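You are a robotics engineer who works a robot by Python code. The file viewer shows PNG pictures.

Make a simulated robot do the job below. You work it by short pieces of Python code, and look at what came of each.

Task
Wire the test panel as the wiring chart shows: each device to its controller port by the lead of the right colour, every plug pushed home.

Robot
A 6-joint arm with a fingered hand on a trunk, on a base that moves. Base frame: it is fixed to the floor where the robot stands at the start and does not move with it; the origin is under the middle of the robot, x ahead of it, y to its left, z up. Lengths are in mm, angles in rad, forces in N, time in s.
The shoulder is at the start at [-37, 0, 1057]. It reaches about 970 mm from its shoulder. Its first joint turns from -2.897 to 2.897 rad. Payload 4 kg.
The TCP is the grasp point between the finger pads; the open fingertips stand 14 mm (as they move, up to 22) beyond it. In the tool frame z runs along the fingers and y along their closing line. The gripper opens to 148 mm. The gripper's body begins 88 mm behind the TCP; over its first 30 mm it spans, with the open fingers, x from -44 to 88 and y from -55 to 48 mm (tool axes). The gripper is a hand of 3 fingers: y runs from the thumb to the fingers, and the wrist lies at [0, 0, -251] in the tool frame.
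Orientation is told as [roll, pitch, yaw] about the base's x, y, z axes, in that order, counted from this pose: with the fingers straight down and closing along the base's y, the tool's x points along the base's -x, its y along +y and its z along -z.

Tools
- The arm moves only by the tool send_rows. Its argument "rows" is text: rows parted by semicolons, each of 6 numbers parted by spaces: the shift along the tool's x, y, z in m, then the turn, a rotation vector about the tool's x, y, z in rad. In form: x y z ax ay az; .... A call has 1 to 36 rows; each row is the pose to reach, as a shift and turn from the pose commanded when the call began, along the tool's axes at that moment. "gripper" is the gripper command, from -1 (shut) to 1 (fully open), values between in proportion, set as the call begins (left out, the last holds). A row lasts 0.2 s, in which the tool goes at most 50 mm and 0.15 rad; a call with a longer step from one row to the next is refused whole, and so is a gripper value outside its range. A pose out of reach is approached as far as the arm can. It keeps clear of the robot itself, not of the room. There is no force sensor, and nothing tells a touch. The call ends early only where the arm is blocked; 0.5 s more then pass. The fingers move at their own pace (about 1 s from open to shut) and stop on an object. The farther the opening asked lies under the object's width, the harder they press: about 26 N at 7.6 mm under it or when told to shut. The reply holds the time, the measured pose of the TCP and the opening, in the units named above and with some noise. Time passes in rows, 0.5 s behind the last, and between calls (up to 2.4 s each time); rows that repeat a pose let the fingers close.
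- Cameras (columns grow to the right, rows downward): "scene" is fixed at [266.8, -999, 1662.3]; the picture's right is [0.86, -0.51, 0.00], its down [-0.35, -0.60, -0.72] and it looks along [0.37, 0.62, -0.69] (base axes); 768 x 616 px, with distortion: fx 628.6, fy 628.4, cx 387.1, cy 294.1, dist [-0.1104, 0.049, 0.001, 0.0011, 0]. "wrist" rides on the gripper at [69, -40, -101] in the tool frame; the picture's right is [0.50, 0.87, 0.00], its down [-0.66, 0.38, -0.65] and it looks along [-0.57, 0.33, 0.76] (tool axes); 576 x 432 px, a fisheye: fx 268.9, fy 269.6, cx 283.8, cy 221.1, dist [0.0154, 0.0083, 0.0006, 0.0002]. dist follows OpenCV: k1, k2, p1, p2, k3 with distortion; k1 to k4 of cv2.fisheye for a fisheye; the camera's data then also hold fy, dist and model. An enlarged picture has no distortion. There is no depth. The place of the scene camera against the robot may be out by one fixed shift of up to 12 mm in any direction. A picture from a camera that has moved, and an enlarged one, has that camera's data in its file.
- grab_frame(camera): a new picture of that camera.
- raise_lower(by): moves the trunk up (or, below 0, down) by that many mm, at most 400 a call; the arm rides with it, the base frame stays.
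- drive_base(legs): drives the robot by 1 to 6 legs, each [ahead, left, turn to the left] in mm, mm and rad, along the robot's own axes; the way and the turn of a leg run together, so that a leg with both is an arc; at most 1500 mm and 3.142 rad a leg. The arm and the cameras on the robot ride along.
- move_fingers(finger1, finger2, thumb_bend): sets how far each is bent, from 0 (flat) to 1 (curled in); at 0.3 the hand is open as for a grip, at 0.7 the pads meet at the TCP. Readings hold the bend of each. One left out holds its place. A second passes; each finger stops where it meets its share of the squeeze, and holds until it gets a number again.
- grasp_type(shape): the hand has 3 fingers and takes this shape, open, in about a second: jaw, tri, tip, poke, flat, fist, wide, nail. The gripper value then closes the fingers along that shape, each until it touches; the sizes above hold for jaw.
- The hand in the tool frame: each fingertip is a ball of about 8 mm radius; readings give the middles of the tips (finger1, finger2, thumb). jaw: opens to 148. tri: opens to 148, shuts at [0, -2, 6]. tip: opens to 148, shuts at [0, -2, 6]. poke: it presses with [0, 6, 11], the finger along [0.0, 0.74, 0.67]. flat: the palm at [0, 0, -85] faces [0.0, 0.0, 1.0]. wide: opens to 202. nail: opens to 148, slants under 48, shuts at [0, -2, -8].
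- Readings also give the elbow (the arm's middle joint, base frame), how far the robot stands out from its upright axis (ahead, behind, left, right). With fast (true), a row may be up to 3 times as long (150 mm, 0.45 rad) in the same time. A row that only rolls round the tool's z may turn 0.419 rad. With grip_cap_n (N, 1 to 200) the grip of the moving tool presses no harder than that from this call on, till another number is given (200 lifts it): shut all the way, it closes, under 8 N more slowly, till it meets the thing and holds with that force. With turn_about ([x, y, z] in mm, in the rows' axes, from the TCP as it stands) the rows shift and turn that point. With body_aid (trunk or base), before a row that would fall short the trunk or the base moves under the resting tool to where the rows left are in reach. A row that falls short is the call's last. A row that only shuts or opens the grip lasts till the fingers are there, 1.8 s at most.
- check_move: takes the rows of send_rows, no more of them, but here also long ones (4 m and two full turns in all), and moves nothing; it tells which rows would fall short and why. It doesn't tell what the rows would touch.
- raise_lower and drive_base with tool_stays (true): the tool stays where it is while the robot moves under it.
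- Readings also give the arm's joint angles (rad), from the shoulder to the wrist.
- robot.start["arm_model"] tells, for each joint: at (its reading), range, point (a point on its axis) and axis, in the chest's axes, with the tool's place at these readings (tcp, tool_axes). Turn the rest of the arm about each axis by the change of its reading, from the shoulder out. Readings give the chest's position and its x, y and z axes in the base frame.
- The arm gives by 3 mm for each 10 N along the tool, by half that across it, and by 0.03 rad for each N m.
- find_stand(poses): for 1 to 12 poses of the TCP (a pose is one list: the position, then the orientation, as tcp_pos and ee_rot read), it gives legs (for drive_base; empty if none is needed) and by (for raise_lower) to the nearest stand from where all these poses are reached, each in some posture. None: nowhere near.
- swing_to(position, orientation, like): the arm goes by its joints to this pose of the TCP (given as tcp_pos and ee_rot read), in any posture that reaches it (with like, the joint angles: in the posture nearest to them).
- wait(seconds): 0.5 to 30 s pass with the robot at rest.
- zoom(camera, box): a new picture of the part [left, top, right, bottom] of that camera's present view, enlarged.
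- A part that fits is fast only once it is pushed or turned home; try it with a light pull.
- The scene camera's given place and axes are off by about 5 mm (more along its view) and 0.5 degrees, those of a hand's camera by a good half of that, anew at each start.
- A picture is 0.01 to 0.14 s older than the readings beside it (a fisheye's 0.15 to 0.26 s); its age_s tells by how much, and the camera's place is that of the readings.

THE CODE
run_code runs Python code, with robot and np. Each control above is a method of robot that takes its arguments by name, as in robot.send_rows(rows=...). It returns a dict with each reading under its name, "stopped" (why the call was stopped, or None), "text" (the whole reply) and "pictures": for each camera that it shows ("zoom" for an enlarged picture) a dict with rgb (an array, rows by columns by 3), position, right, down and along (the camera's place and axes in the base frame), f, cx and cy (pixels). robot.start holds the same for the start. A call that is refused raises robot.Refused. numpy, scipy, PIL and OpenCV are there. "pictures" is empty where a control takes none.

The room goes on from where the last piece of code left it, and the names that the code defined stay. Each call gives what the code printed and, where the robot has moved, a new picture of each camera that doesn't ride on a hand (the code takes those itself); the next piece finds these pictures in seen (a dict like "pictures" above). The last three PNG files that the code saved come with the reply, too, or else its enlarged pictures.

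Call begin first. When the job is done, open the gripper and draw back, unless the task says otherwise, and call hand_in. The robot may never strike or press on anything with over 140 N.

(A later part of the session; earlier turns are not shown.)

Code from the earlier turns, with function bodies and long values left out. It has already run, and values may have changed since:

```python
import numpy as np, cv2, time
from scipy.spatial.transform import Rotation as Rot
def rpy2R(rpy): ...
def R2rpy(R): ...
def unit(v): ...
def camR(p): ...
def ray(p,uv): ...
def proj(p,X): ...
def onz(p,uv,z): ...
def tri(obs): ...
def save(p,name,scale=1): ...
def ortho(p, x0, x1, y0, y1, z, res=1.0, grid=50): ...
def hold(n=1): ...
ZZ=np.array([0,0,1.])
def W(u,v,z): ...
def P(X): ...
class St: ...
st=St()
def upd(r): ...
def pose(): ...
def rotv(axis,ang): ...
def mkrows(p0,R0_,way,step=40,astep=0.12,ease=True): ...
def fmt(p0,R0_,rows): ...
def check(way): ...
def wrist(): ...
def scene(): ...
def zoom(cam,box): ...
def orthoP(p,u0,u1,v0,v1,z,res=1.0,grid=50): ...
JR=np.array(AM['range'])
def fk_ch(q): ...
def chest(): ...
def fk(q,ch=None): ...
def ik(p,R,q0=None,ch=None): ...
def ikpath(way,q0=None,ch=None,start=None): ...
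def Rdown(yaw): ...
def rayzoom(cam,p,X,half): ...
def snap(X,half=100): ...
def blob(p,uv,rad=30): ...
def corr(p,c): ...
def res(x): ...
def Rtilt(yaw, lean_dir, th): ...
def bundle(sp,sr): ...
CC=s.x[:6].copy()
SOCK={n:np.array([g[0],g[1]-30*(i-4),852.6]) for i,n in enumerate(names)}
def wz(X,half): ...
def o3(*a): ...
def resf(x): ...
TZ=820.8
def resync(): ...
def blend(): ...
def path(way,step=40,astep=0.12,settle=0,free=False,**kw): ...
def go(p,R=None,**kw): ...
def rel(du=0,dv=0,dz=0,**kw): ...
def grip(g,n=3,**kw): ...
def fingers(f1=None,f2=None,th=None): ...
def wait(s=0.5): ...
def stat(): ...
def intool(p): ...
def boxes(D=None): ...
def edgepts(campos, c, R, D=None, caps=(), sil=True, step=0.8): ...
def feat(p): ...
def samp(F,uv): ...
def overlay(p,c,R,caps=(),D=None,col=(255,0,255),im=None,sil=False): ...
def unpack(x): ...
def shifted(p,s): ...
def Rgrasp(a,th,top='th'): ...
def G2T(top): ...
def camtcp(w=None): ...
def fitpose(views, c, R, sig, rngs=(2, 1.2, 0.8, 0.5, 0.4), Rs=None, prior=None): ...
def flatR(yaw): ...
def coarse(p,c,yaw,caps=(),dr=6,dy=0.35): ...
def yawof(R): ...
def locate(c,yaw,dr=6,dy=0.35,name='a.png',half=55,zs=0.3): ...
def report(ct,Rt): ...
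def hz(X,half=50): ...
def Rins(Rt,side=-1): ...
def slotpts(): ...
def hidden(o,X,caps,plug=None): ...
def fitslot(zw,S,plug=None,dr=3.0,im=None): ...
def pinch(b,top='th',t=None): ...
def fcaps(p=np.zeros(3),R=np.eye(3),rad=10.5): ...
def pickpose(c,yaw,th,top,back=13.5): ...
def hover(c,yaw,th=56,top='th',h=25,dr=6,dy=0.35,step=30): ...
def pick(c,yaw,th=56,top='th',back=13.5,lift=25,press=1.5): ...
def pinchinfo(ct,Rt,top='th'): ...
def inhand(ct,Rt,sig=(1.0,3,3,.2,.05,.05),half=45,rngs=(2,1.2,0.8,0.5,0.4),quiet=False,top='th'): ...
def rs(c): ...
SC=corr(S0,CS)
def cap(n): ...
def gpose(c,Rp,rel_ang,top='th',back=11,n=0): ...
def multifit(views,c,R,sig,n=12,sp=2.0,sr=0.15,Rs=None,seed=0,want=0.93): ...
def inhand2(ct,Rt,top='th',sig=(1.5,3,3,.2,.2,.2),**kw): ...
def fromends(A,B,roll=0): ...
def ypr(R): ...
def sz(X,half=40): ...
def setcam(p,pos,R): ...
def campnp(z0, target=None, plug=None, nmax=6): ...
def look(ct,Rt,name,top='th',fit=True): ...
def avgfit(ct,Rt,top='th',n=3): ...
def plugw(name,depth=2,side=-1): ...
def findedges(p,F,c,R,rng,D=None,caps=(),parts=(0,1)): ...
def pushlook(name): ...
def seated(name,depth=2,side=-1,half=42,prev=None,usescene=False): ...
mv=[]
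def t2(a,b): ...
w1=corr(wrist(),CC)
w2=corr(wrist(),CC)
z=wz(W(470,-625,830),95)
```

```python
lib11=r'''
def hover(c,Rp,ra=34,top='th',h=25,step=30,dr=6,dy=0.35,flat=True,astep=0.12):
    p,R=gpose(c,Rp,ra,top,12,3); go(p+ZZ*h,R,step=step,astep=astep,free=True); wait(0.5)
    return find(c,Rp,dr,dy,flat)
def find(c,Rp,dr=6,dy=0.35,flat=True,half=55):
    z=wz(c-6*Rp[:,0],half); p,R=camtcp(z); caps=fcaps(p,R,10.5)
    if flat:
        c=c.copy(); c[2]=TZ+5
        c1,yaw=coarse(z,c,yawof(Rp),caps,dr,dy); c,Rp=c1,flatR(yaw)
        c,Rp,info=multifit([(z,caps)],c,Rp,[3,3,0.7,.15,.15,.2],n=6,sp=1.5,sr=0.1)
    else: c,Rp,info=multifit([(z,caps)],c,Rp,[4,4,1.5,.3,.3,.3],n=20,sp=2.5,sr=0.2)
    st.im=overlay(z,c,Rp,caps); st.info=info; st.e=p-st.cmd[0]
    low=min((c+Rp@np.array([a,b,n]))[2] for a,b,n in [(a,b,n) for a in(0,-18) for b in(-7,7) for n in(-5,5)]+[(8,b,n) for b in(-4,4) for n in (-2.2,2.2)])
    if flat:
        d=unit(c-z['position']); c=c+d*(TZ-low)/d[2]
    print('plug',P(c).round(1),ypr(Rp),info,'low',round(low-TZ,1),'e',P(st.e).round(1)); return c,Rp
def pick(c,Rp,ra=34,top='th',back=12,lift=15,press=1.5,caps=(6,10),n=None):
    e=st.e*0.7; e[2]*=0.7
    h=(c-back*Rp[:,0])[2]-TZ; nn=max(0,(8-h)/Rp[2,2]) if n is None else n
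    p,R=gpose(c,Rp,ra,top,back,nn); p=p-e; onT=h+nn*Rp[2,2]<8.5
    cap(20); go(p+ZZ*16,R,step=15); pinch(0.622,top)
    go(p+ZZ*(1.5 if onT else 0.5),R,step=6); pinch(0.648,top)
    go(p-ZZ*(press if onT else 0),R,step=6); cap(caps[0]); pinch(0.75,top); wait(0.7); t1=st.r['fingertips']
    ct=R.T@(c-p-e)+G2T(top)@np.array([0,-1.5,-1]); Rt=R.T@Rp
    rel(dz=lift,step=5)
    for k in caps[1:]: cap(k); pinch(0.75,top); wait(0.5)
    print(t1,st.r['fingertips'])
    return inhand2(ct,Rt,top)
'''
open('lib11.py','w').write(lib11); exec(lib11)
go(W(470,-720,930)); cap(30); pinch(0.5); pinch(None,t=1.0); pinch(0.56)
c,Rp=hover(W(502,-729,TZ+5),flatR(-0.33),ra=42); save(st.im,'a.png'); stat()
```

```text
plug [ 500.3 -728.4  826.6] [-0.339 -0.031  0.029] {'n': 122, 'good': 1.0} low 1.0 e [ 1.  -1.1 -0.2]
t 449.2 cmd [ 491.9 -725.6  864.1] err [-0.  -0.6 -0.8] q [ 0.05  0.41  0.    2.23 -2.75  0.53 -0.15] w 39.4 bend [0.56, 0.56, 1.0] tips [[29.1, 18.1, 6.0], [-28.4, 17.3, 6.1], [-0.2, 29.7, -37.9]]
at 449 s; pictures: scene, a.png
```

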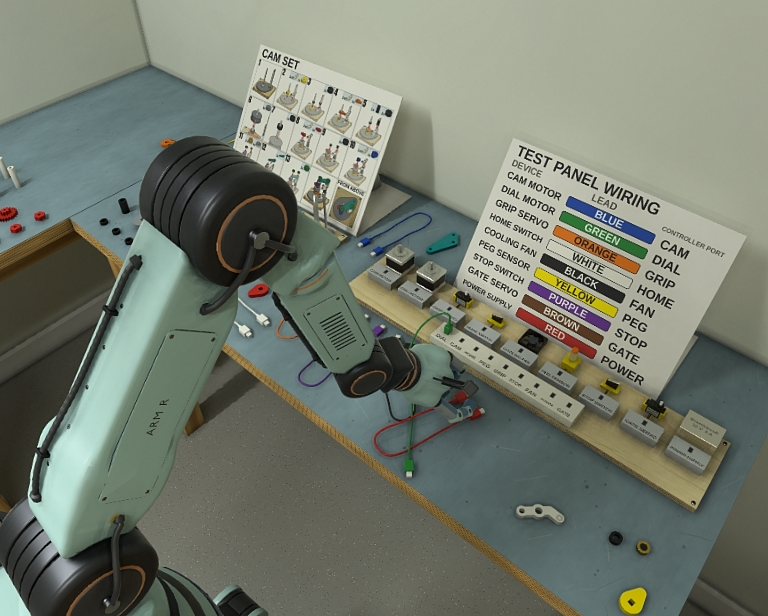

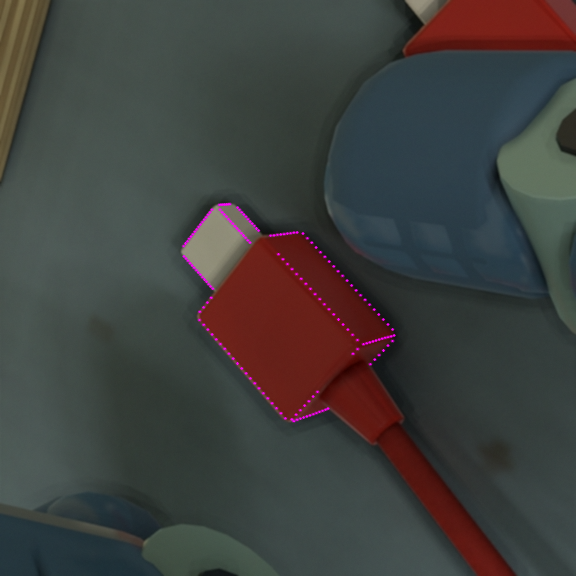

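```python
ct,Rt=pick(c,flatR(yawof(Rp)),ra=42); save(st.im,'a.png'); stat()
```

```text
[[14.5, 6.9, 5.3], [-12.2, 6.1, 5.2], [0.5, 27.8, -39.4]] [[13.4, 4.8, 5.3], [-13.1, 5.6, 4.7], [0.0, 26.6, -39.4]]
sh [-0.13 -2.08 15.34] ang 40.7 ax_x -0.002 n_x 0.01 {'n': 72, 'good': 0.99} tips in plug frame [[-12.1, -13.5, 1.4], [-13.0, 13.0, 1.0]]
t 459.6 cmd [ 489.6 -724.1  852.9] err [-0.1  0.6  0.2] q [ 0.04  0.44  0.    2.24 -2.74  0.56 -0.14] w 36.3 bend [0.67, 0.67, 1.0] tips [[13.4, 4.8, 5.3], [-13.1, 5.6, 4.7], [0.0, 26.6, -39.4]]
at 460 s; pictures: scene, a.png
```

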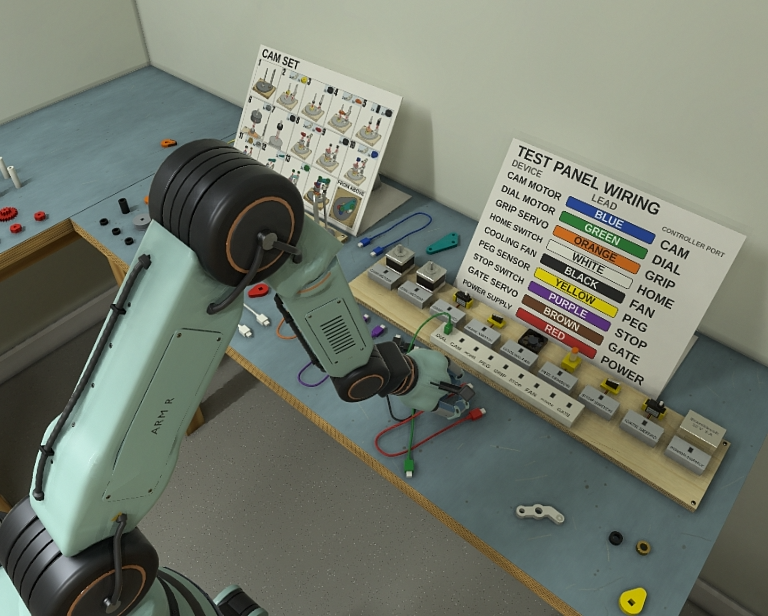

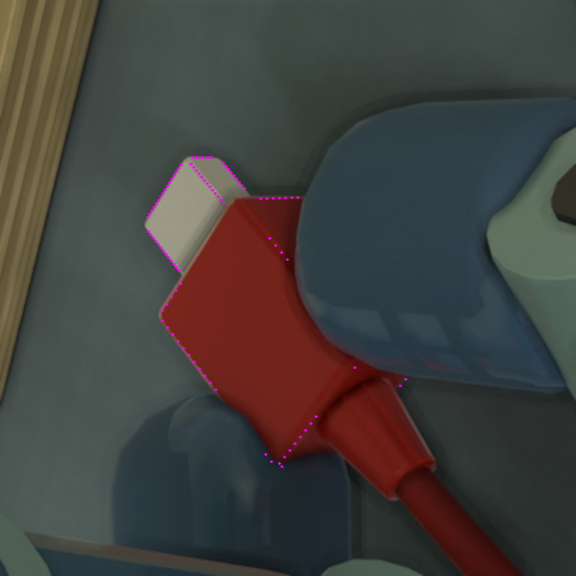

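```python
def plugway(ct,Rt,lst):
    return [(np.asarray(c)-(Rp@Rt.T)@ct,Rp@Rt.T) for c,Rp in lst]
def pR(yaw,pitch=0): return flatR(yaw)@rotv([0,1,0],pitch)
way=plugway(ct,Rt,[(W(475,-715,900),pR(-0.2,0.2)),(W(440,-650,910),pR(0.5,0.2)),(W(385,-585,885),pR(1.1,0.1)),(W(365,-565,845),pR(1.3,0))])
print(ikpath(way).round(2)); print(check(way))
```

```text
[[ 0.07  0.32  0.    2.24 -2.77  0.36 -0.2   0.  ]
 [ 0.09  0.22  0.    2.23 -2.75  0.15 -0.31  0.  ]
 [ 0.13  0.19  0.    2.26 -3.64  0.17  0.41  0.  ]
 [ 0.17  0.18  0.    2.28 -4.18  0.25  0.78  0.  ]
 [ 0.2   0.17  0.    2.28 -4.49  0.35  0.92  0.  ]
 [ 0.23  0.18  0.    2.26 -4.71  0.45  0.96  0.  ]
 [ 0.26  0.2   0.    2.27 -4.75  0.56  0.85  0.  ]
 [ 0.27  0.23  0.    2.27 -4.8   0.66  0.76  0.  ]
 [ 0.28  0.26  0.    2.26 -4.87  0.74  0.67  0.  ]
 [ 0.28  0.3   0.    2.24 -4.94  0.82  0.6   0.  ]
 [ 0.29  0.38  0.    2.22 -4.94  0.89  0.47  0.  ]
 [ 0.29  0.47  0.    2.2  -4.95  0.95  0.36  0.  ]]
would fall short: row 2, 3, 4, 5, 6 (row 2: joint 4 at its end (1 is at the shoulder); short by 27.0 mm and 0.297 rad; another posture of the arm reaches the last pose; with body_aid the robot looks for a place from which the rows are in reach)
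fingertips at the last pose, as now bent (base frame): [[537.0, -435.0, 846.0], [511.0, -436.0, 846.0], [526.0, -484.0, 858.0]]
at 460 s; pictures: scene
```

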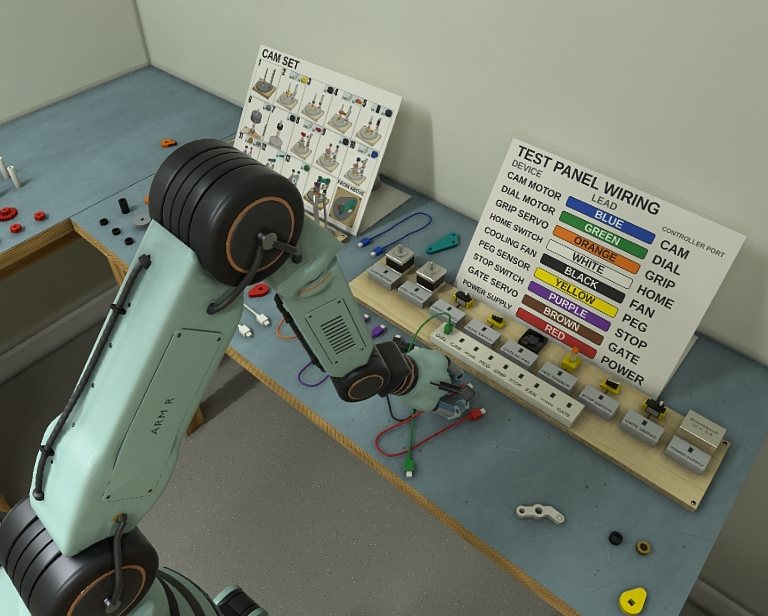

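```python
def safe(way,verbose=False,margin=0.06,**kw):
    q=ikpath(way,start=st.cmd); qq=np.vstack([st.r['joint angles'],q[:,:7]]); idx=[0,1,3,4,5,6]
    bad=((q[:,idx]<JR[idx,0]+margin)|(q[:,idx]>JR[idx,1]-margin)).any() or q[:,7].max()>0.003 or np.abs(np.diff(qq,axis=0)).max()>1.0
    if verbose or bad: print(q.round(2)[::max(1,len(q)//12)], q[-1].round(2))
    if bad: raise RuntimeError('path not safe')
    return path(way,**kw)
way=plugway(ct,Rt,[(W(485,-722,875),pR(-0.45,0.75)),(W(440,-650,910),pR(0.5,0.75)),(W(385,-585,885),pR(1.1,0.4)),(W(365,-565,845),pR(1.3,0.05))])
safe(way,True,step=20,astep=0.08); wait(0.5)
ct,Rt=inhand2(ct,Rt); save(sz(W(400,-650,840),85),'a.png')
```

```text
[[ 0.06  0.38  0.    2.14 -2.4   0.25 -0.48  0.  ]
 [ 0.08  0.36  0.    2.01 -0.73  0.18 -2.13  0.  ]
 [ 0.1   0.38  0.    1.86 -0.17  0.45 -2.68  0.  ]
 [ 0.12  0.44  0.    1.69 -0.03  0.74 -2.8   0.  ]
 [ 0.1   0.4   0.    1.73 -0.01  0.72 -2.99  0.  ]
 [ 0.09  0.37  0.    1.77  0.02  0.72 -3.18  0.  ]
 [ 0.07  0.33  0.    1.8   0.04  0.72 -3.37  0.  ]
 [ 0.06  0.3   0.    1.83  0.06  0.72 -3.56  0.  ]
 [ 0.04  0.28  0.    1.85  0.09  0.74 -3.75  0.  ]
 [ 0.05  0.24  0.    1.96  0.25  0.64 -4.04  0.  ]
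 [ 0.07  0.22  0.    2.04  0.45  0.59 -4.39  0.  ]
 [ 0.1   0.21  0.    2.11  0.68  0.57 -4.76  0.  ]
 [ 0.12  0.21  0.    2.17  0.88  0.6  -5.12  0.  ]
 [ 0.18  0.27  0.    2.2   1.1   0.68 -5.44  0.  ]
 [ 0.23  0.35  0.    2.21  1.23  0.78 -5.68  0.  ]
 [ 0.27  0.44  0.    2.2   1.3   0.9  -5.87  0.  ]] [ 0.27  0.44  0.    2.2   1.3   0.9  -5.87  0.  ]
Traceback (most recent call last):
  File "code70", line 9, in <module>
    safe(way,True,step=20,astep=0.08); wait(0.5)
    ~~~~^^^^^^^^^^^^^^^^^^^^^^^^^^^^^
  File "code70", line 6, in safe
    if bad: raise RuntimeError('path not safe')
            ^^^^^^^^^^^^^^^^^^^^^^^^^^^^^^^^^^^
RuntimeError: path not safe
at 460 s; pictures: none, as the robot has not moved
```

```python
way=plugway(ct,Rt,[(W(485,-722,875),pR(-0.5,0.75)),(W(440,-650,915),pR(-0.35,0.75)),(W(392,-585,880),pR(-0.3,0.75)),(W(385,-572,850),pR(-0.3,0.7))])
safe(way,step=20,astep=0.06); wait(0.5); stat()
ct,Rt=inhand2(ct,Rt); save(sz(W(400,-650,840),85),'a.png')
```

```text
[[ 0.06  0.38  0.    2.14 -2.37  0.25 -0.49  0.  ]
 [ 0.07  0.36  0.    2.01 -0.76  0.19 -2.08  0.  ]
 [ 0.09  0.38  0.    1.86 -0.19  0.45 -2.62  0.  ]
 [ 0.12  0.44  0.    1.69 -0.04  0.74 -2.74  0.  ]
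 [ 0.05  0.35  0.    1.78 -0.06  0.74 -2.74  0.  ]
 [-0.02  0.27  0.    1.85 -0.07  0.75 -2.73  0.  ]
 [-0.09  0.25  0.    1.95 -0.11  0.67 -2.65  0.  ]
 [-0.18  0.24  0.    2.03 -0.15  0.6  -2.56  0.  ]
 [-0.22  0.28  0.    2.11 -0.28  0.47 -2.4   0.  ]] [-0.22  0.28  0.    2.11 -0.28  0.47 -2.4   0.  ]
Traceback (most recent call last):
  File "code71", line 3, in <module>
    safe(way,step=20,astep=0.06); wait(0.5); stat()
    ~~~~^^^^^^^^^^^^^^^^^^^^^^^^
  File "code70", line 6, in safe
    if bad: raise RuntimeError('path not safe')
            ^^^^^^^^^^^^^^^^^^^^^^^^^^^^^^^^^^^
RuntimeError: path not safe
at 460 s; pictures: none, as the robot has not moved
```

```python
way=plugway(ct,Rt,[(W(495,-725,860),pR(-0.7,0.1)),(W(490,-724,870),pR(-0.8,0.45)),(W(480,-715,885),pR(-0.6,0.75)),(W(440,-650,915),pR(-0.35,0.75)),(W(392,-585,880),pR(-0.3,0.75)),(W(385,-572,850),pR(-0.3,0.7))])
safe(way,step=20,astep=0.06); wait(0.5); stat()
ct,Rt=inhand2(ct,Rt); save(sz(W(400,-650,840),85),'a.png')
```

```text
t 467.5 cmd [ 380.7 -570.7  864.8] err [ 1.   0.6 -0.2] q [-0.22  0.28  0.    2.1  -0.26  0.47 -2.41] w 36.3 bend [0.67, 0.67, 1.0] tips [[13.4, 4.8, 5.3], [-13.1, 5.6, 4.7], [0.0, 26.6, -39.4]]
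sh [-0.25 -2.71 15.41] ang 42.9 ax_x -0.005 n_x 0.015 {'n': 74, 'good': 0.99} tips in plug frame [[-12.6, -13.6, 1.6], [-13.4, 12.9, 1.0]]
at 468 s; pictures: scene, a.png
```

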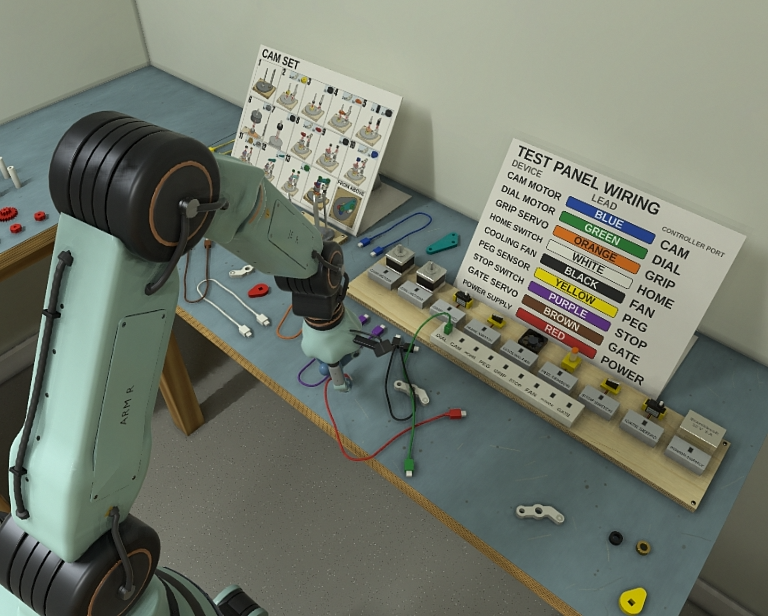

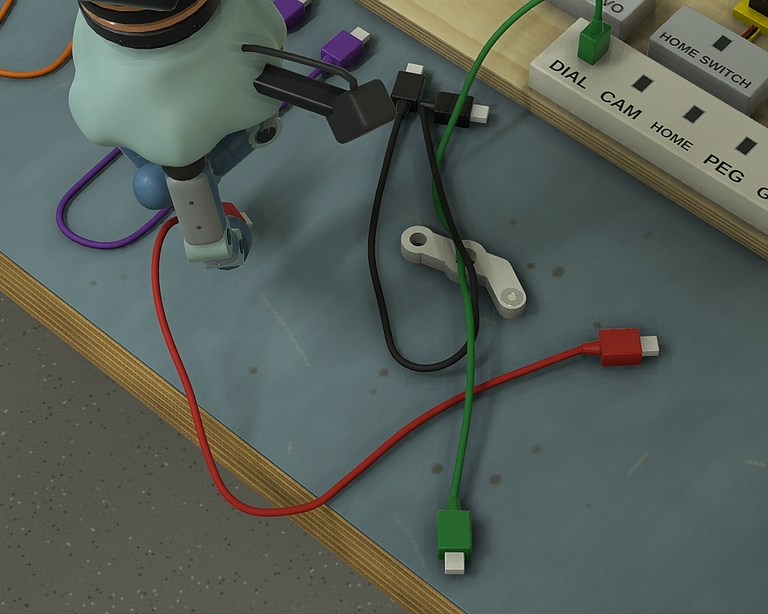

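```python
def release(top='th',b=0.6,up=35):
    cap(20); pinch(0.63,top); pinch(b,top); rel(dz=up,step=10)
safe(plugway(ct,Rt,[(W(408,-572,845),pR(-0.4,0.55)),(W(408,-572,829),pR(-0.4,0.55))]),step=8)
release(b=0.57,up=50)
pinch(0.5); pinch(None,t=0.6); fingers(0.69,0.69,0.69)
Rn=Rtilt(-np.pi/2,np.pi,0.35); 
safe([(W(470,-572,920),Rn),(W(520,-568,890),Rn),(W(520,-568,856),Rn)],step=20); stat()
i1=sz(W(500,-620,850),55)['rgb']
go(W(520,-640,856),step=8); rel(0,15,0,step=10); rel(-10,10,70,step=15)
save(np.hstack([i1,sz(W(500,-620,850),55)['rgb']]),'a.png',0.8)
```

```text
t 482.9 cmd [ 520. -568.  856.] err [ 0.3 -1.  -0.1] q [-0.16  0.48  0.    1.79 -0.21  0.36  0.32] w 2.0 bend [0.69, 0.69, 0.69] tips [[7.9, 4.7, 5.9], [-9.0, 5.6, 6.1], [-0.1, -10.3, 6.4]]
at 488 s; pictures: scene, a.png
```

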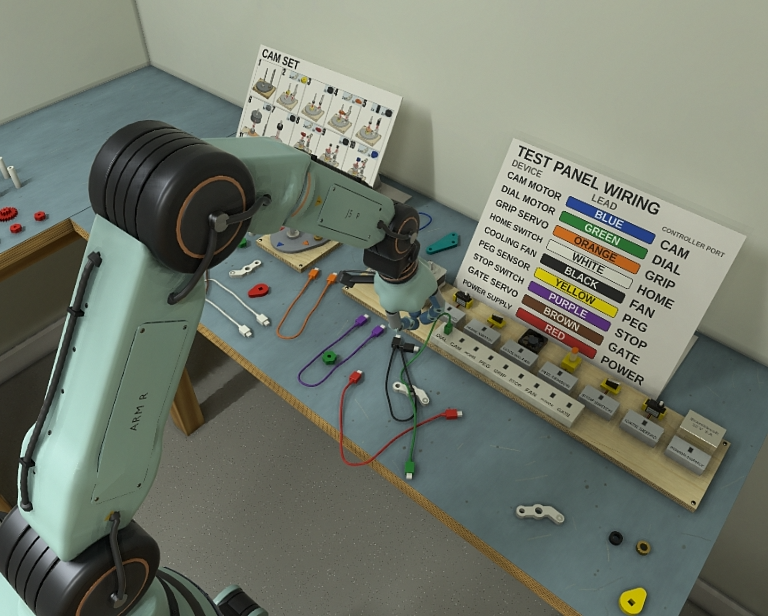

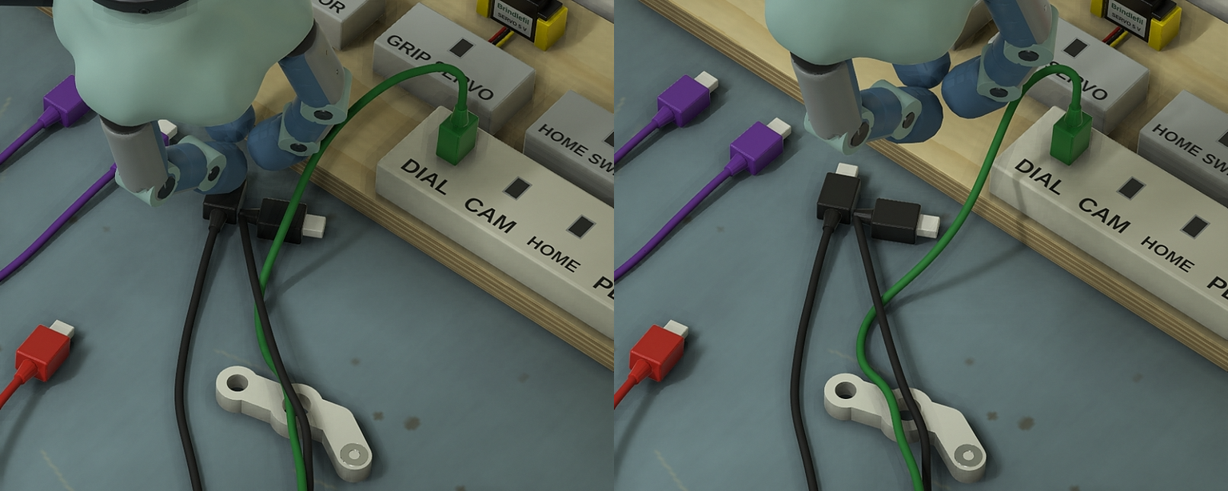

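```python
pinch(0.5); pinch(None,t=1.0); pinch(0.56)
p,R=gpose(W(521,-604,TZ+5),flatR(-1.13),58,'th',8,3)
safe([(p+ZZ*70,R)],step=20)
c,Rp=hover(W(521,-604,TZ+5),flatR(-1.13),ra=58,h=30); save(st.im,'a.png'); stat()
save(sz(W(500,-610,850),45),'b.png')
```

```text
plug [ 523.7 -601.1  828. ] [-1.107 -0.109 -0.035] {'n': 126, 'good': 0.96} low -0.4 e [-0.  -0.1  1.5]
t 496.5 cmd [ 517.6 -596.8  868.5] err [-0.9  0.7  0.5] q [-0.32  0.59  0.    1.61 -0.83  0.89 -1.12] w 40.6 bend [0.56, 0.56, 1.0] tips [[30.4, 17.3, 6.5], [-30.8, 16.9, 6.2], [-0.5, 29.4, -38.8]]
at 497 s; pictures: scene, a.png, b.png
```

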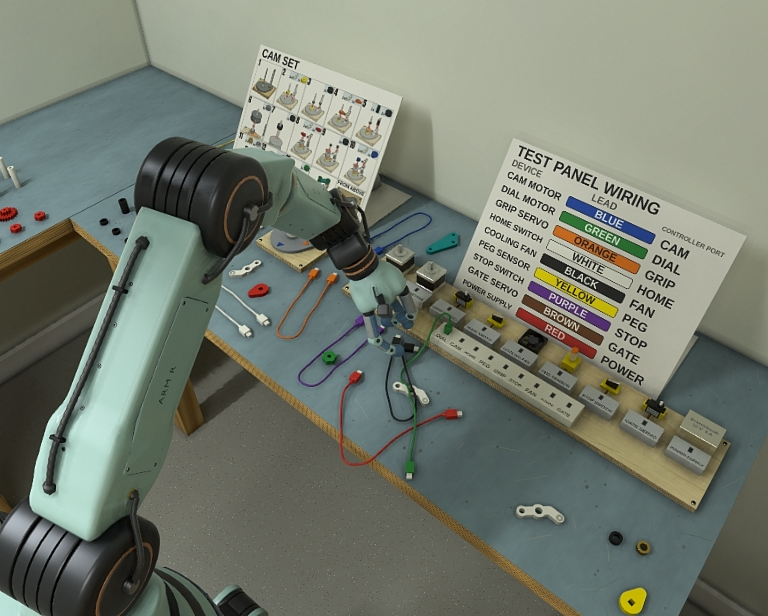

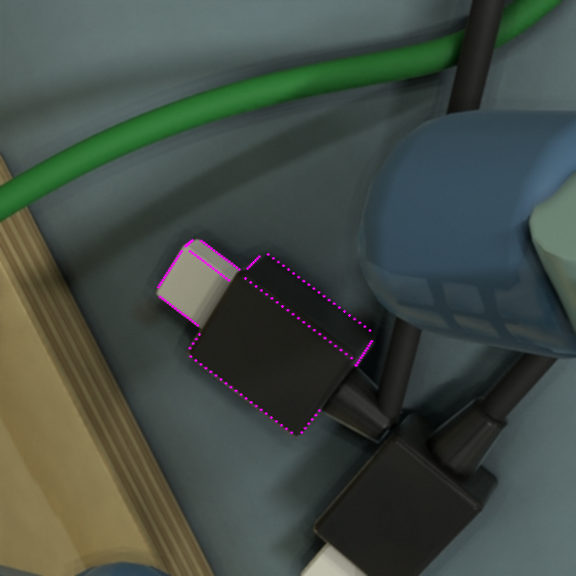

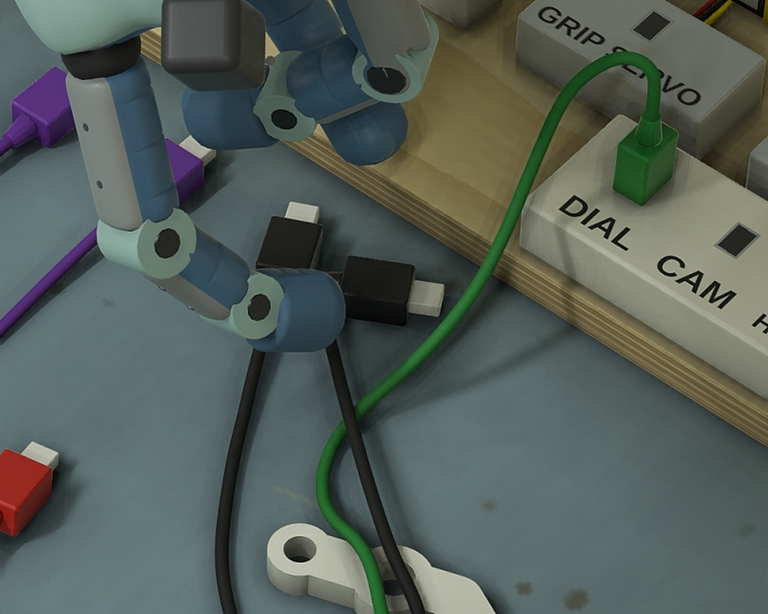

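```python
Rf=flatR(yawof(Rp)); p,R=gpose(np.r_[c[:2],TZ+5],Rf,58,'th',7,3); p=p-st.e*0.5-Rf[:,1]*1.5
go(p+ZZ*16,R,step=10); cap(20); pinch(0.636); stat()
go(p+ZZ*1.0,R,step=4); stat(); i1=wz(c-6*Rf[:,0],55)['rgb']
go(p-ZZ*1.0,R,step=4); cap(6); pinch(0.75); wait(0.7); stat()
ct=R.T@(c-p)+[0,-1.5,-1]; Rt=R.T@Rp
rel(-3,0,12,step=4); cap(9); pinch(0.75); wait(0.5)
ct,Rt=inhand2(ct,Rt); save(np.hstack([i1,st.im]),'a.png'); stat()
```

```text
t 498.6 cmd [ 521.2 -599.2  853.7] err [-0.6  0.5  0.2] q [-0.31  0.62  0.    1.61 -0.86  0.85 -1.12] w 37.0 bend [0.63, 0.63, 1.0] tips [[17.6, 11.4, 5.8], [-19.8, 11.5, 5.5], [0.4, 29.4, -39.8]]
t 499.8 cmd [ 521.2 -599.2  838.7] err [-0.4  0.7  2. ] q [-0.31  0.64  0.    1.61 -0.88  0.83 -1.09] w 36.9 bend [0.63, 0.64, 1.0] tips [[18.4, 11.1, 5.5], [-17.5, 11.3, 5.8], [0.4, 29.4, -39.8]]
t 502.9 cmd [ 521.2 -599.2  836.7] err [0.4 1.3 1.8] q [-0.31  0.65  0.    1.61 -0.88  0.83 -1.09] w 35.7 bend [0.65, 0.66, 1.0] tips [[16.0, 8.3, 5.6], [-14.5, 7.9, 4.7], [0.8, 27.7, -38.8]]
sh [-3.27 -3.34  7.03] ang 52.2 ax_x 0.379 n_x 0.019 {'n': 58, 'good': 0.86} tips in plug frame [[-3.2, -11.6, 0.2], [-6.9, -0.9, 1.3]]
t 506.6 cmd [ 518.2 -599.2  848.7] err [ 0.3 -0.4  0.3] q [-0.31  0.62  0.    1.62 -0.87  0.84 -1.1 ] w 36.3 bend [0.71, 0.72, 1.0] tips [[6.3, 2.5, 2.5], [-5.0, 1.2, 1.9], [-0.3, 27.5, -40.6]]
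at 507 s; pictures: scene, a.png
```

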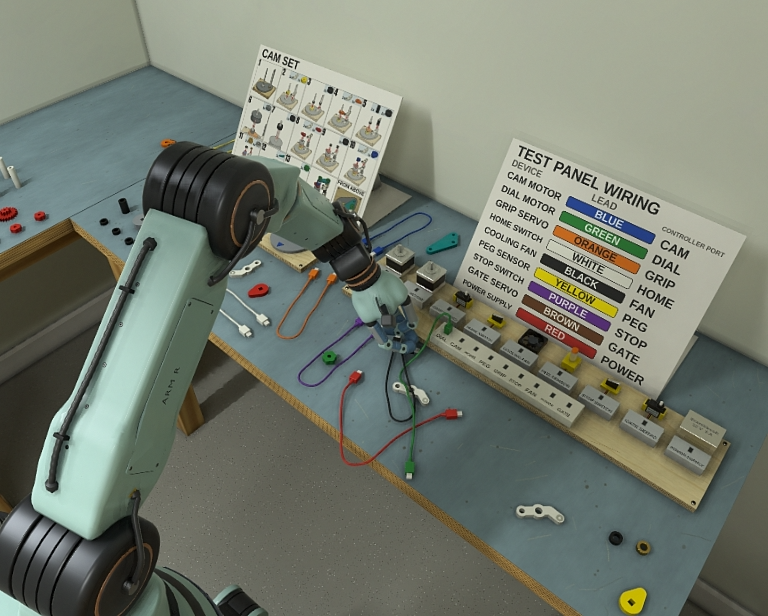

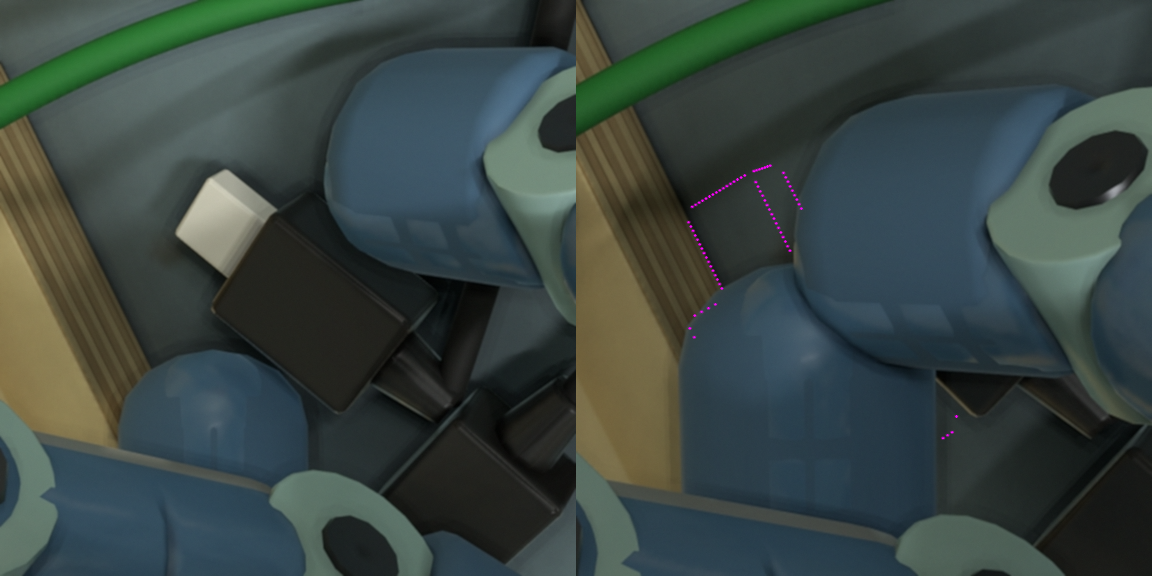

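```python
def gap(top='th'):
    idx={'th':(0,1),'f1':(1,2),'f2':(2,0)}[top]; T=np.array(st.r['fingertips']); return float(np.linalg.norm(T[idx[0]]-T[idx[1]]))
cap(20); pinch(0.6); rel(0,0,8); wait(0.5)
c,Rp=find(c,Rp,dr=3,dy=0.15)
Rf=flatR(yawof(Rp)); p,R=gpose(np.r_[c[:2],TZ+5],Rf,58,'th',7,3); p=p-Rf[:,1]*2.0
go(p+ZZ*16,R,step=10); pinch(0.642); go(p+ZZ*1.0,R,step=4); stat()
for k in [6,9,12]:
    cap(k); pinch(0.75); wait(0.5); print(k,gap(),st.r['fingertips'][:2])
    if gap()<27.8: break
ct=R.T@(c-p)+[0,-1.5,-1]; Rt=R.T@Rp
rel(-2,0,10,step=4); print(gap())
ct,Rt=inhand2(ct,Rt); save(st.im,'a.png'); stat()
```

```text
plug [ 520.4 -604.5  827.6] [-1.192 -0.074  0.075] {'n': 102, 'good': 0.94} low -0.9 e [-0.3 -1.6 -0. ]
t 512.5 cmd [ 517.5 -602.6  839.5] err [0.4 0.4 1.2] q [-0.31  0.66  0.    1.58 -0.84  0.88 -1.05] w 35.8 bend [0.64, 0.64, 1.0] tips [[16.5, 9.0, 5.6], [-15.8, 9.2, 5.6], [-0.3, 27.6, -38.7]]
6 27.131347183654558 [[13.3, 7.9, 5.2], [-13.8, 6.8, 4.5]]
27.131347183654558
sh [0.61 2.28 8.6 ] ang 68.0 ax_x 0.125 n_x 0.017 {'n': 79, 'good': 0.99} tips in plug frame [[-4.8, -13.4, 1.3], [-7.5, 13.6, 1.9]]
t 516.1 cmd [ 515.5 -602.6  849.5] err [ 0.3 -0.5 -0.5] q [-0.31  0.64  0.    1.59 -0.83  0.89 -1.06] w 35.8 bend [0.67, 0.66, 1.0] tips [[13.3, 7.9, 5.2], [-13.8, 6.8, 4.5], [1.0, 28.5, -39.9]]
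at 516 s; pictures: scene, a.png
```

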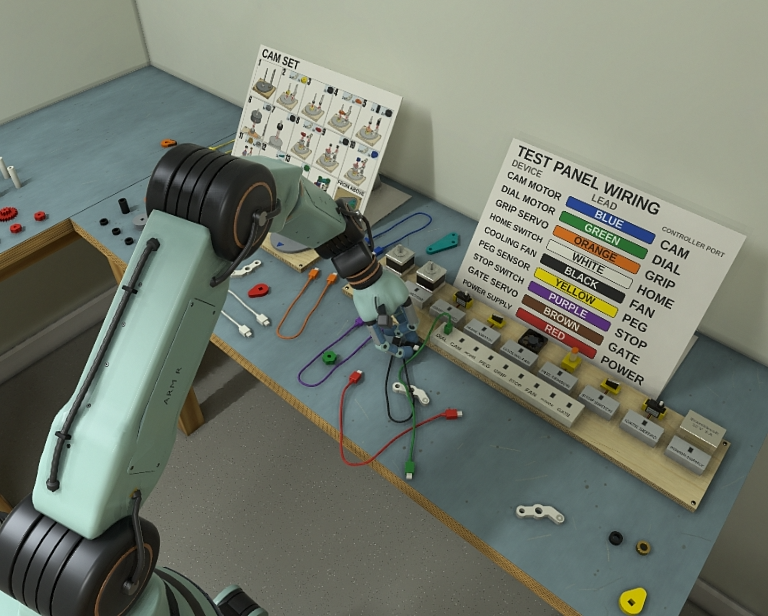

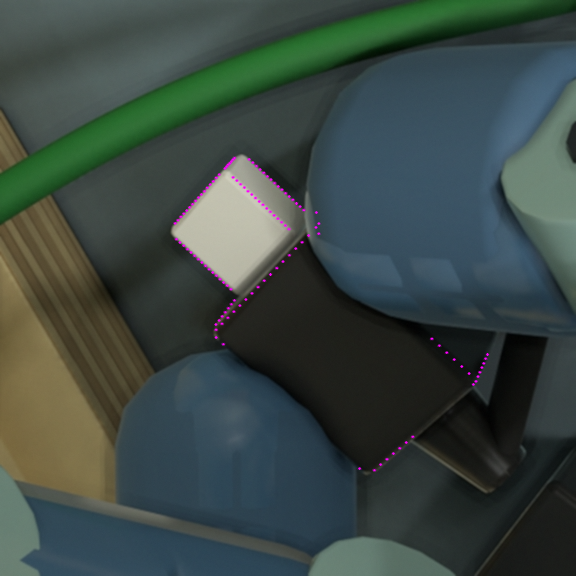

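```python
cap(10); pinch(0.75); wait(0.3+0.2)
Rh=st.cmd[1]
safe([(W(505,-598,880),Rh),(W(475,-625,935),Rh),(W(475,-700,935),Rh),(W(495,-745,890),Rh)],step=18)
ct,Rt=inhand2(ct,Rt)
safe(plugway(ct,Rt,[(W(505,-765,845),pR(-0.8,0.05)),(W(505,-765,827.5),pR(-0.8,0.05))]),step=8)
release(b=0.58,up=70)
save(sz(W(430,-680,840),85),'a.png')
```

```text
sh [0.54 1.45 9.26] ang 67.2 ax_x 0.096 n_x -0.005 {'n': 82, 'good': 0.95} tips in plug frame [[-5.2, -13.0, 2.2], [-5.8, 14.1, 1.1]]
at 528 s; pictures: scene, a.png
```

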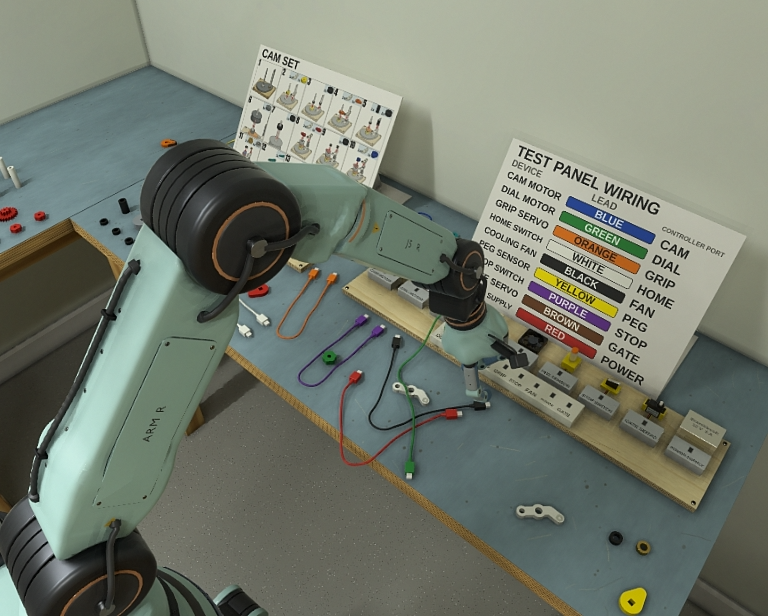

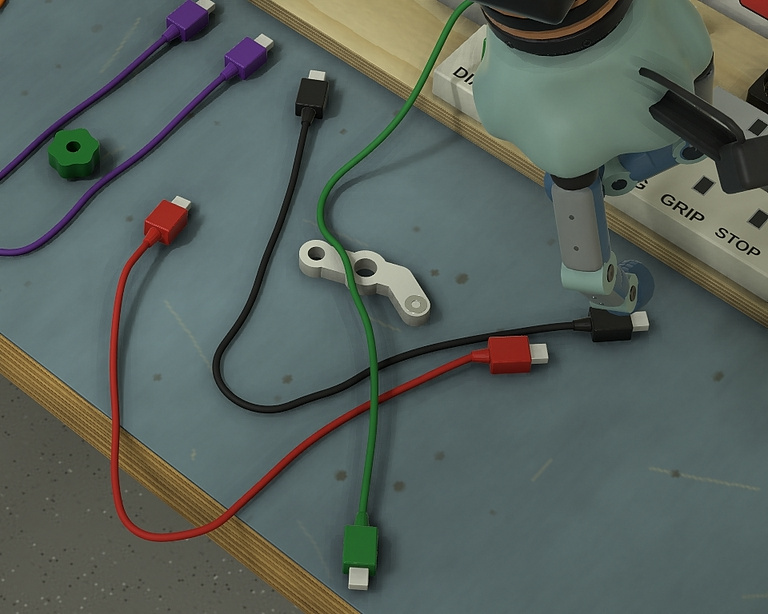

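```python
lib12=r'''
def gap(top='th'):
    idx={'th':(0,1),'f1':(1,2),'f2':(2,0)}[top]; T=np.array(st.r['fingertips']); return float(np.linalg.norm(T[idx[0]]-T[idx[1]]))
def plugway(ct,Rt,lst): return [(np.asarray(c)-(Rp@Rt.T)@ct,Rp@Rt.T) for c,Rp in lst]
def pR(yaw,pitch=0): return flatR(yaw)@rotv([0,1,0],pitch)
def safe(way,verbose=False,margin=0.06,**kw):
    q=ikpath(way,start=st.cmd); qq=np.vstack([st.r['joint angles'],q[:,:7]]); idx=[0,1,3,4,5,6]
    bad=((q[:,idx]<JR[idx,0]+margin)|(q[:,idx]>JR[idx,1]-margin)).any() or q[:,7].max()>0.003 or np.abs(np.diff(qq,axis=0)).max()>1.0
    if verbose or bad: print(q.round(2)[::max(1,len(q)//10)], q[-1].round(2))
    if bad: raise RuntimeError('path not safe')
    return path(way,**kw)
def release(top='th',b=0.6,up=35):
    cap(20); pinch(0.63,top); pinch(b,top); rel(dz=up,step=10)
def scenefind(u,v,yaw,dr=8,dy=0.4):
    z=sz(W(u,v,TZ+5),20); c,y=coarse(z,W(u,v,TZ+5),yaw,(),dr,dy)
    c,Rp,info=multifit([(z,[])],c,flatR(y),[3,3,0.7,.15,.15,.2],n=4,sp=1.5,sr=0.1); st.im=overlay(z,c,Rp); st.info=info
    print('scene plug',P(c).round(1),ypr(Rp),info); return c,Rp
def pick(c,Rp,ra=34,top='th',back=12.5,lift=15,press=1.0,final=10,n=None):
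    e=st.e*0.7
    h=(c-back*Rp[:,0])[2]-TZ; nn=max(0,(8-h)/Rp[2,2]) if n is None else n
    p,R=gpose(c,Rp,ra,top,back,nn); p=p-e; onT=h+nn*Rp[2,2]<8.5
    cap(20); go(p+ZZ*16,R,step=15); pinch(0.622,top)
    go(p+ZZ*(2.0 if onT else 0.5),R,step=6); pinch(0.648,top)
    go(p-ZZ*(press if onT else 0),R,step=6)
    for k in (6,8,10,13):
        cap(k); pinch(0.75,top); wait(0.5); print(k,round(gap(top),1),end='; ')
        if gap(top)<28.6: break
    ct=R.T@(c-p-e)+G2T(top)@np.array([0,-3,-1]); Rt=R.T@Rp
    rel(dz=lift,step=5); cap(final); pinch(0.75,top); wait(0.5); print(round(gap(top),1))
    if gap(top)<20: st.im=hz(ct)[0]['rgb']; save(st.im,'a.png'); raise RuntimeError('lost')
    return inhand2(ct,Rt,top)
def avgfit(ct,Rt,top='th',n=3):
    cs=[];rv=[]
    for i in range(n):
        zt,zw=hz(ct-4*Rt[:,0]+np.random.randn(3),38+3*i); caps=fcaps(rad=10)
        c2,R2,info=fitpose([(zt,caps)],ct,Rt,(3,3,3,.1,.1,.1),rngs=(1.2,0.8,0.5,0.4,0.4))
        cs.append(c2); rv.append(Rot.from_matrix(R2@Rt.T).as_rotvec())
    cs=np.array(cs); c2=cs.mean(0); R2=Rot.from_rotvec(np.mean(rv,0)).as_matrix()@Rt; st.im=overlay(zt,c2,R2,caps); st.info=info
    print('avgfit',c2.round(2),'sd',cs.std(0).round(2),info,end=' '); pinchinfo(c2,R2,top)
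    return c2,R2
'''
open('lib12.py','w').write(lib12); exec(lib12)
c,Rp=scenefind(*P(onz(SC,(409,471),826))[:2],-2.55)
p,R=gpose(c,flatR(yawof(Rp)),34,'th',12,3)
safe([(W(450,-780,960),Rdown(-0.3)),(p+ZZ*60,R)],True)
c,Rp=hover(c,flatR(yawof(Rp))); save(st.im,'a.png'); stat()
```

```text
scene plug [ 327.6 -751.3  826.1] [-2.503  0.015 -0.029] {'n': 133, 'good': 0.98}
[[ 0.14  0.39  0.    1.74 -0.27  0.61 -2.21  0.  ]
 [ 0.15  0.38  0.    1.71 -0.22  0.69 -2.1   0.  ]
 [ 0.17  0.38  0.    1.68 -0.16  0.77 -1.99  0.  ]
 [ 0.19  0.37  0.    1.65 -0.11  0.84 -1.88  0.  ]
 [ 0.21  0.37  0.    1.63 -0.06  0.9  -1.78  0.  ]
 [ 0.24  0.37  0.    1.61 -0.    0.96 -1.68  0.  ]
 [ 0.27  0.36  0.    1.6   0.05  1.02 -1.57  0.  ]
 [ 0.19  0.37  0.    1.62 -0.13  1.06 -1.3   0.  ]
 [ 0.12  0.4   0.    1.62 -0.28  1.14 -1.06  0.  ]
 [ 0.05  0.46  0.    1.61 -0.38  1.25 -0.85  0.  ]
 [ 0.01  0.53  0.    1.59 -0.45  1.37 -0.68  0.  ]
 [-0.03  0.61  0.    1.56 -0.48  1.5  -0.52  0.  ]
 [-0.05  0.7   0.    1.53 -0.49  1.63 -0.39  0.  ]] [-0.05  0.7   0.    1.53 -0.49  1.63 -0.39  0.  ]
plug [ 329.1 -749.2  826.4] [-2.521 -0.035  0.   ] {'n': 108, 'good': 1.0} low 0.5 e [-0.8  0.7  0.2]
t 534.1 cmd [ 337.3 -743.9  864.6] err [-0.4  0.6 -0.6] q [-0.05  0.76  0.    1.52 -0.49  1.57 -0.36] w 38.1 bend [0.57, 0.57, 1.0] tips [[27.2, 15.9, 5.9], [-27.3, 16.7, 6.2], [-0.5, 27.6, -37.9]]
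at 534 s; pictures: scene, a.png
```

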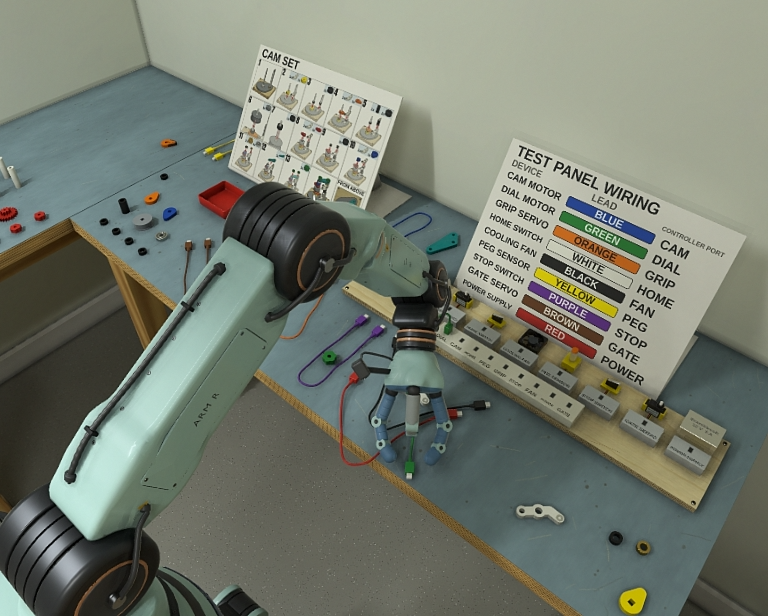

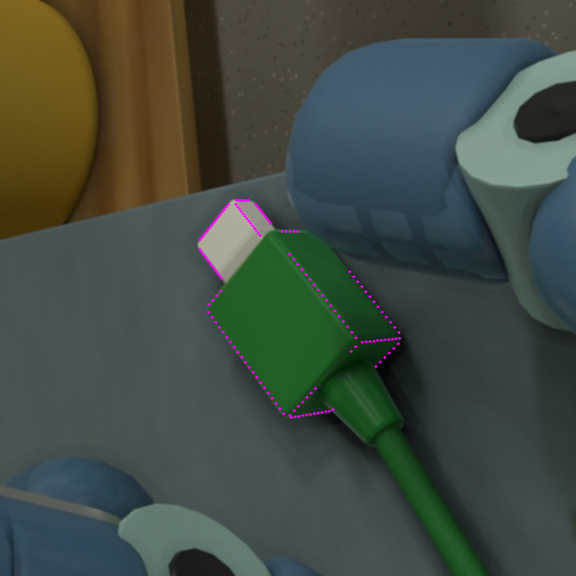

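```python
ct,Rt=pick(c,flatR(yawof(Rp)),back=13); i1=st.im
way=plugway(ct,Rt,[(W(350,-735,930),pR(-2.4,0.5)),(W(430,-670,1020),pR(-2.0,1.0)),(W(540,-570,1000),pR(-1.7,1.4)),(W(600,-530,930),pR(-np.pi/2,np.pi/2))])
safe(way,step=20,astep=0.08); wait(0.5); stat()
ct,Rt=inhand2(ct,Rt); save(np.hstack([i1,st.im]),'a.png',0.7); save(wrist(),'b.png')
```

```text
6 26.7; 26.1
sh [ 0.25  0.46 16.86] ang 35.0 ax_x 0.029 n_x -0.038 {'n': 66, 'good': 0.98} tips in plug frame [[-12.8, -13.3, 2.0], [-13.2, 12.8, 2.9]]
t 551.1 cmd [ 599.5 -540.   943.5] err [-0.8 -0.3  0.6] q [ 0.06  0.76  0.    1.04  0.66  1.23 -1.85] w 36.4 bend [0.67, 0.67, 1.0] tips [[13.1, 6.0, 4.6], [-13.0, 5.8, 5.0], [0.2, 26.5, -40.3]]
sh [-0.04 -0.52 16.8 ] ang 39.7 ax_x 0.038 n_x -0.093 {'n': 70, 'good': 0.97} tips in plug frame [[-13.0, -13.8, 1.5], [-13.6, 12.2, 3.8]]
at 551 s; pictures: scene, a.png, b.png
```

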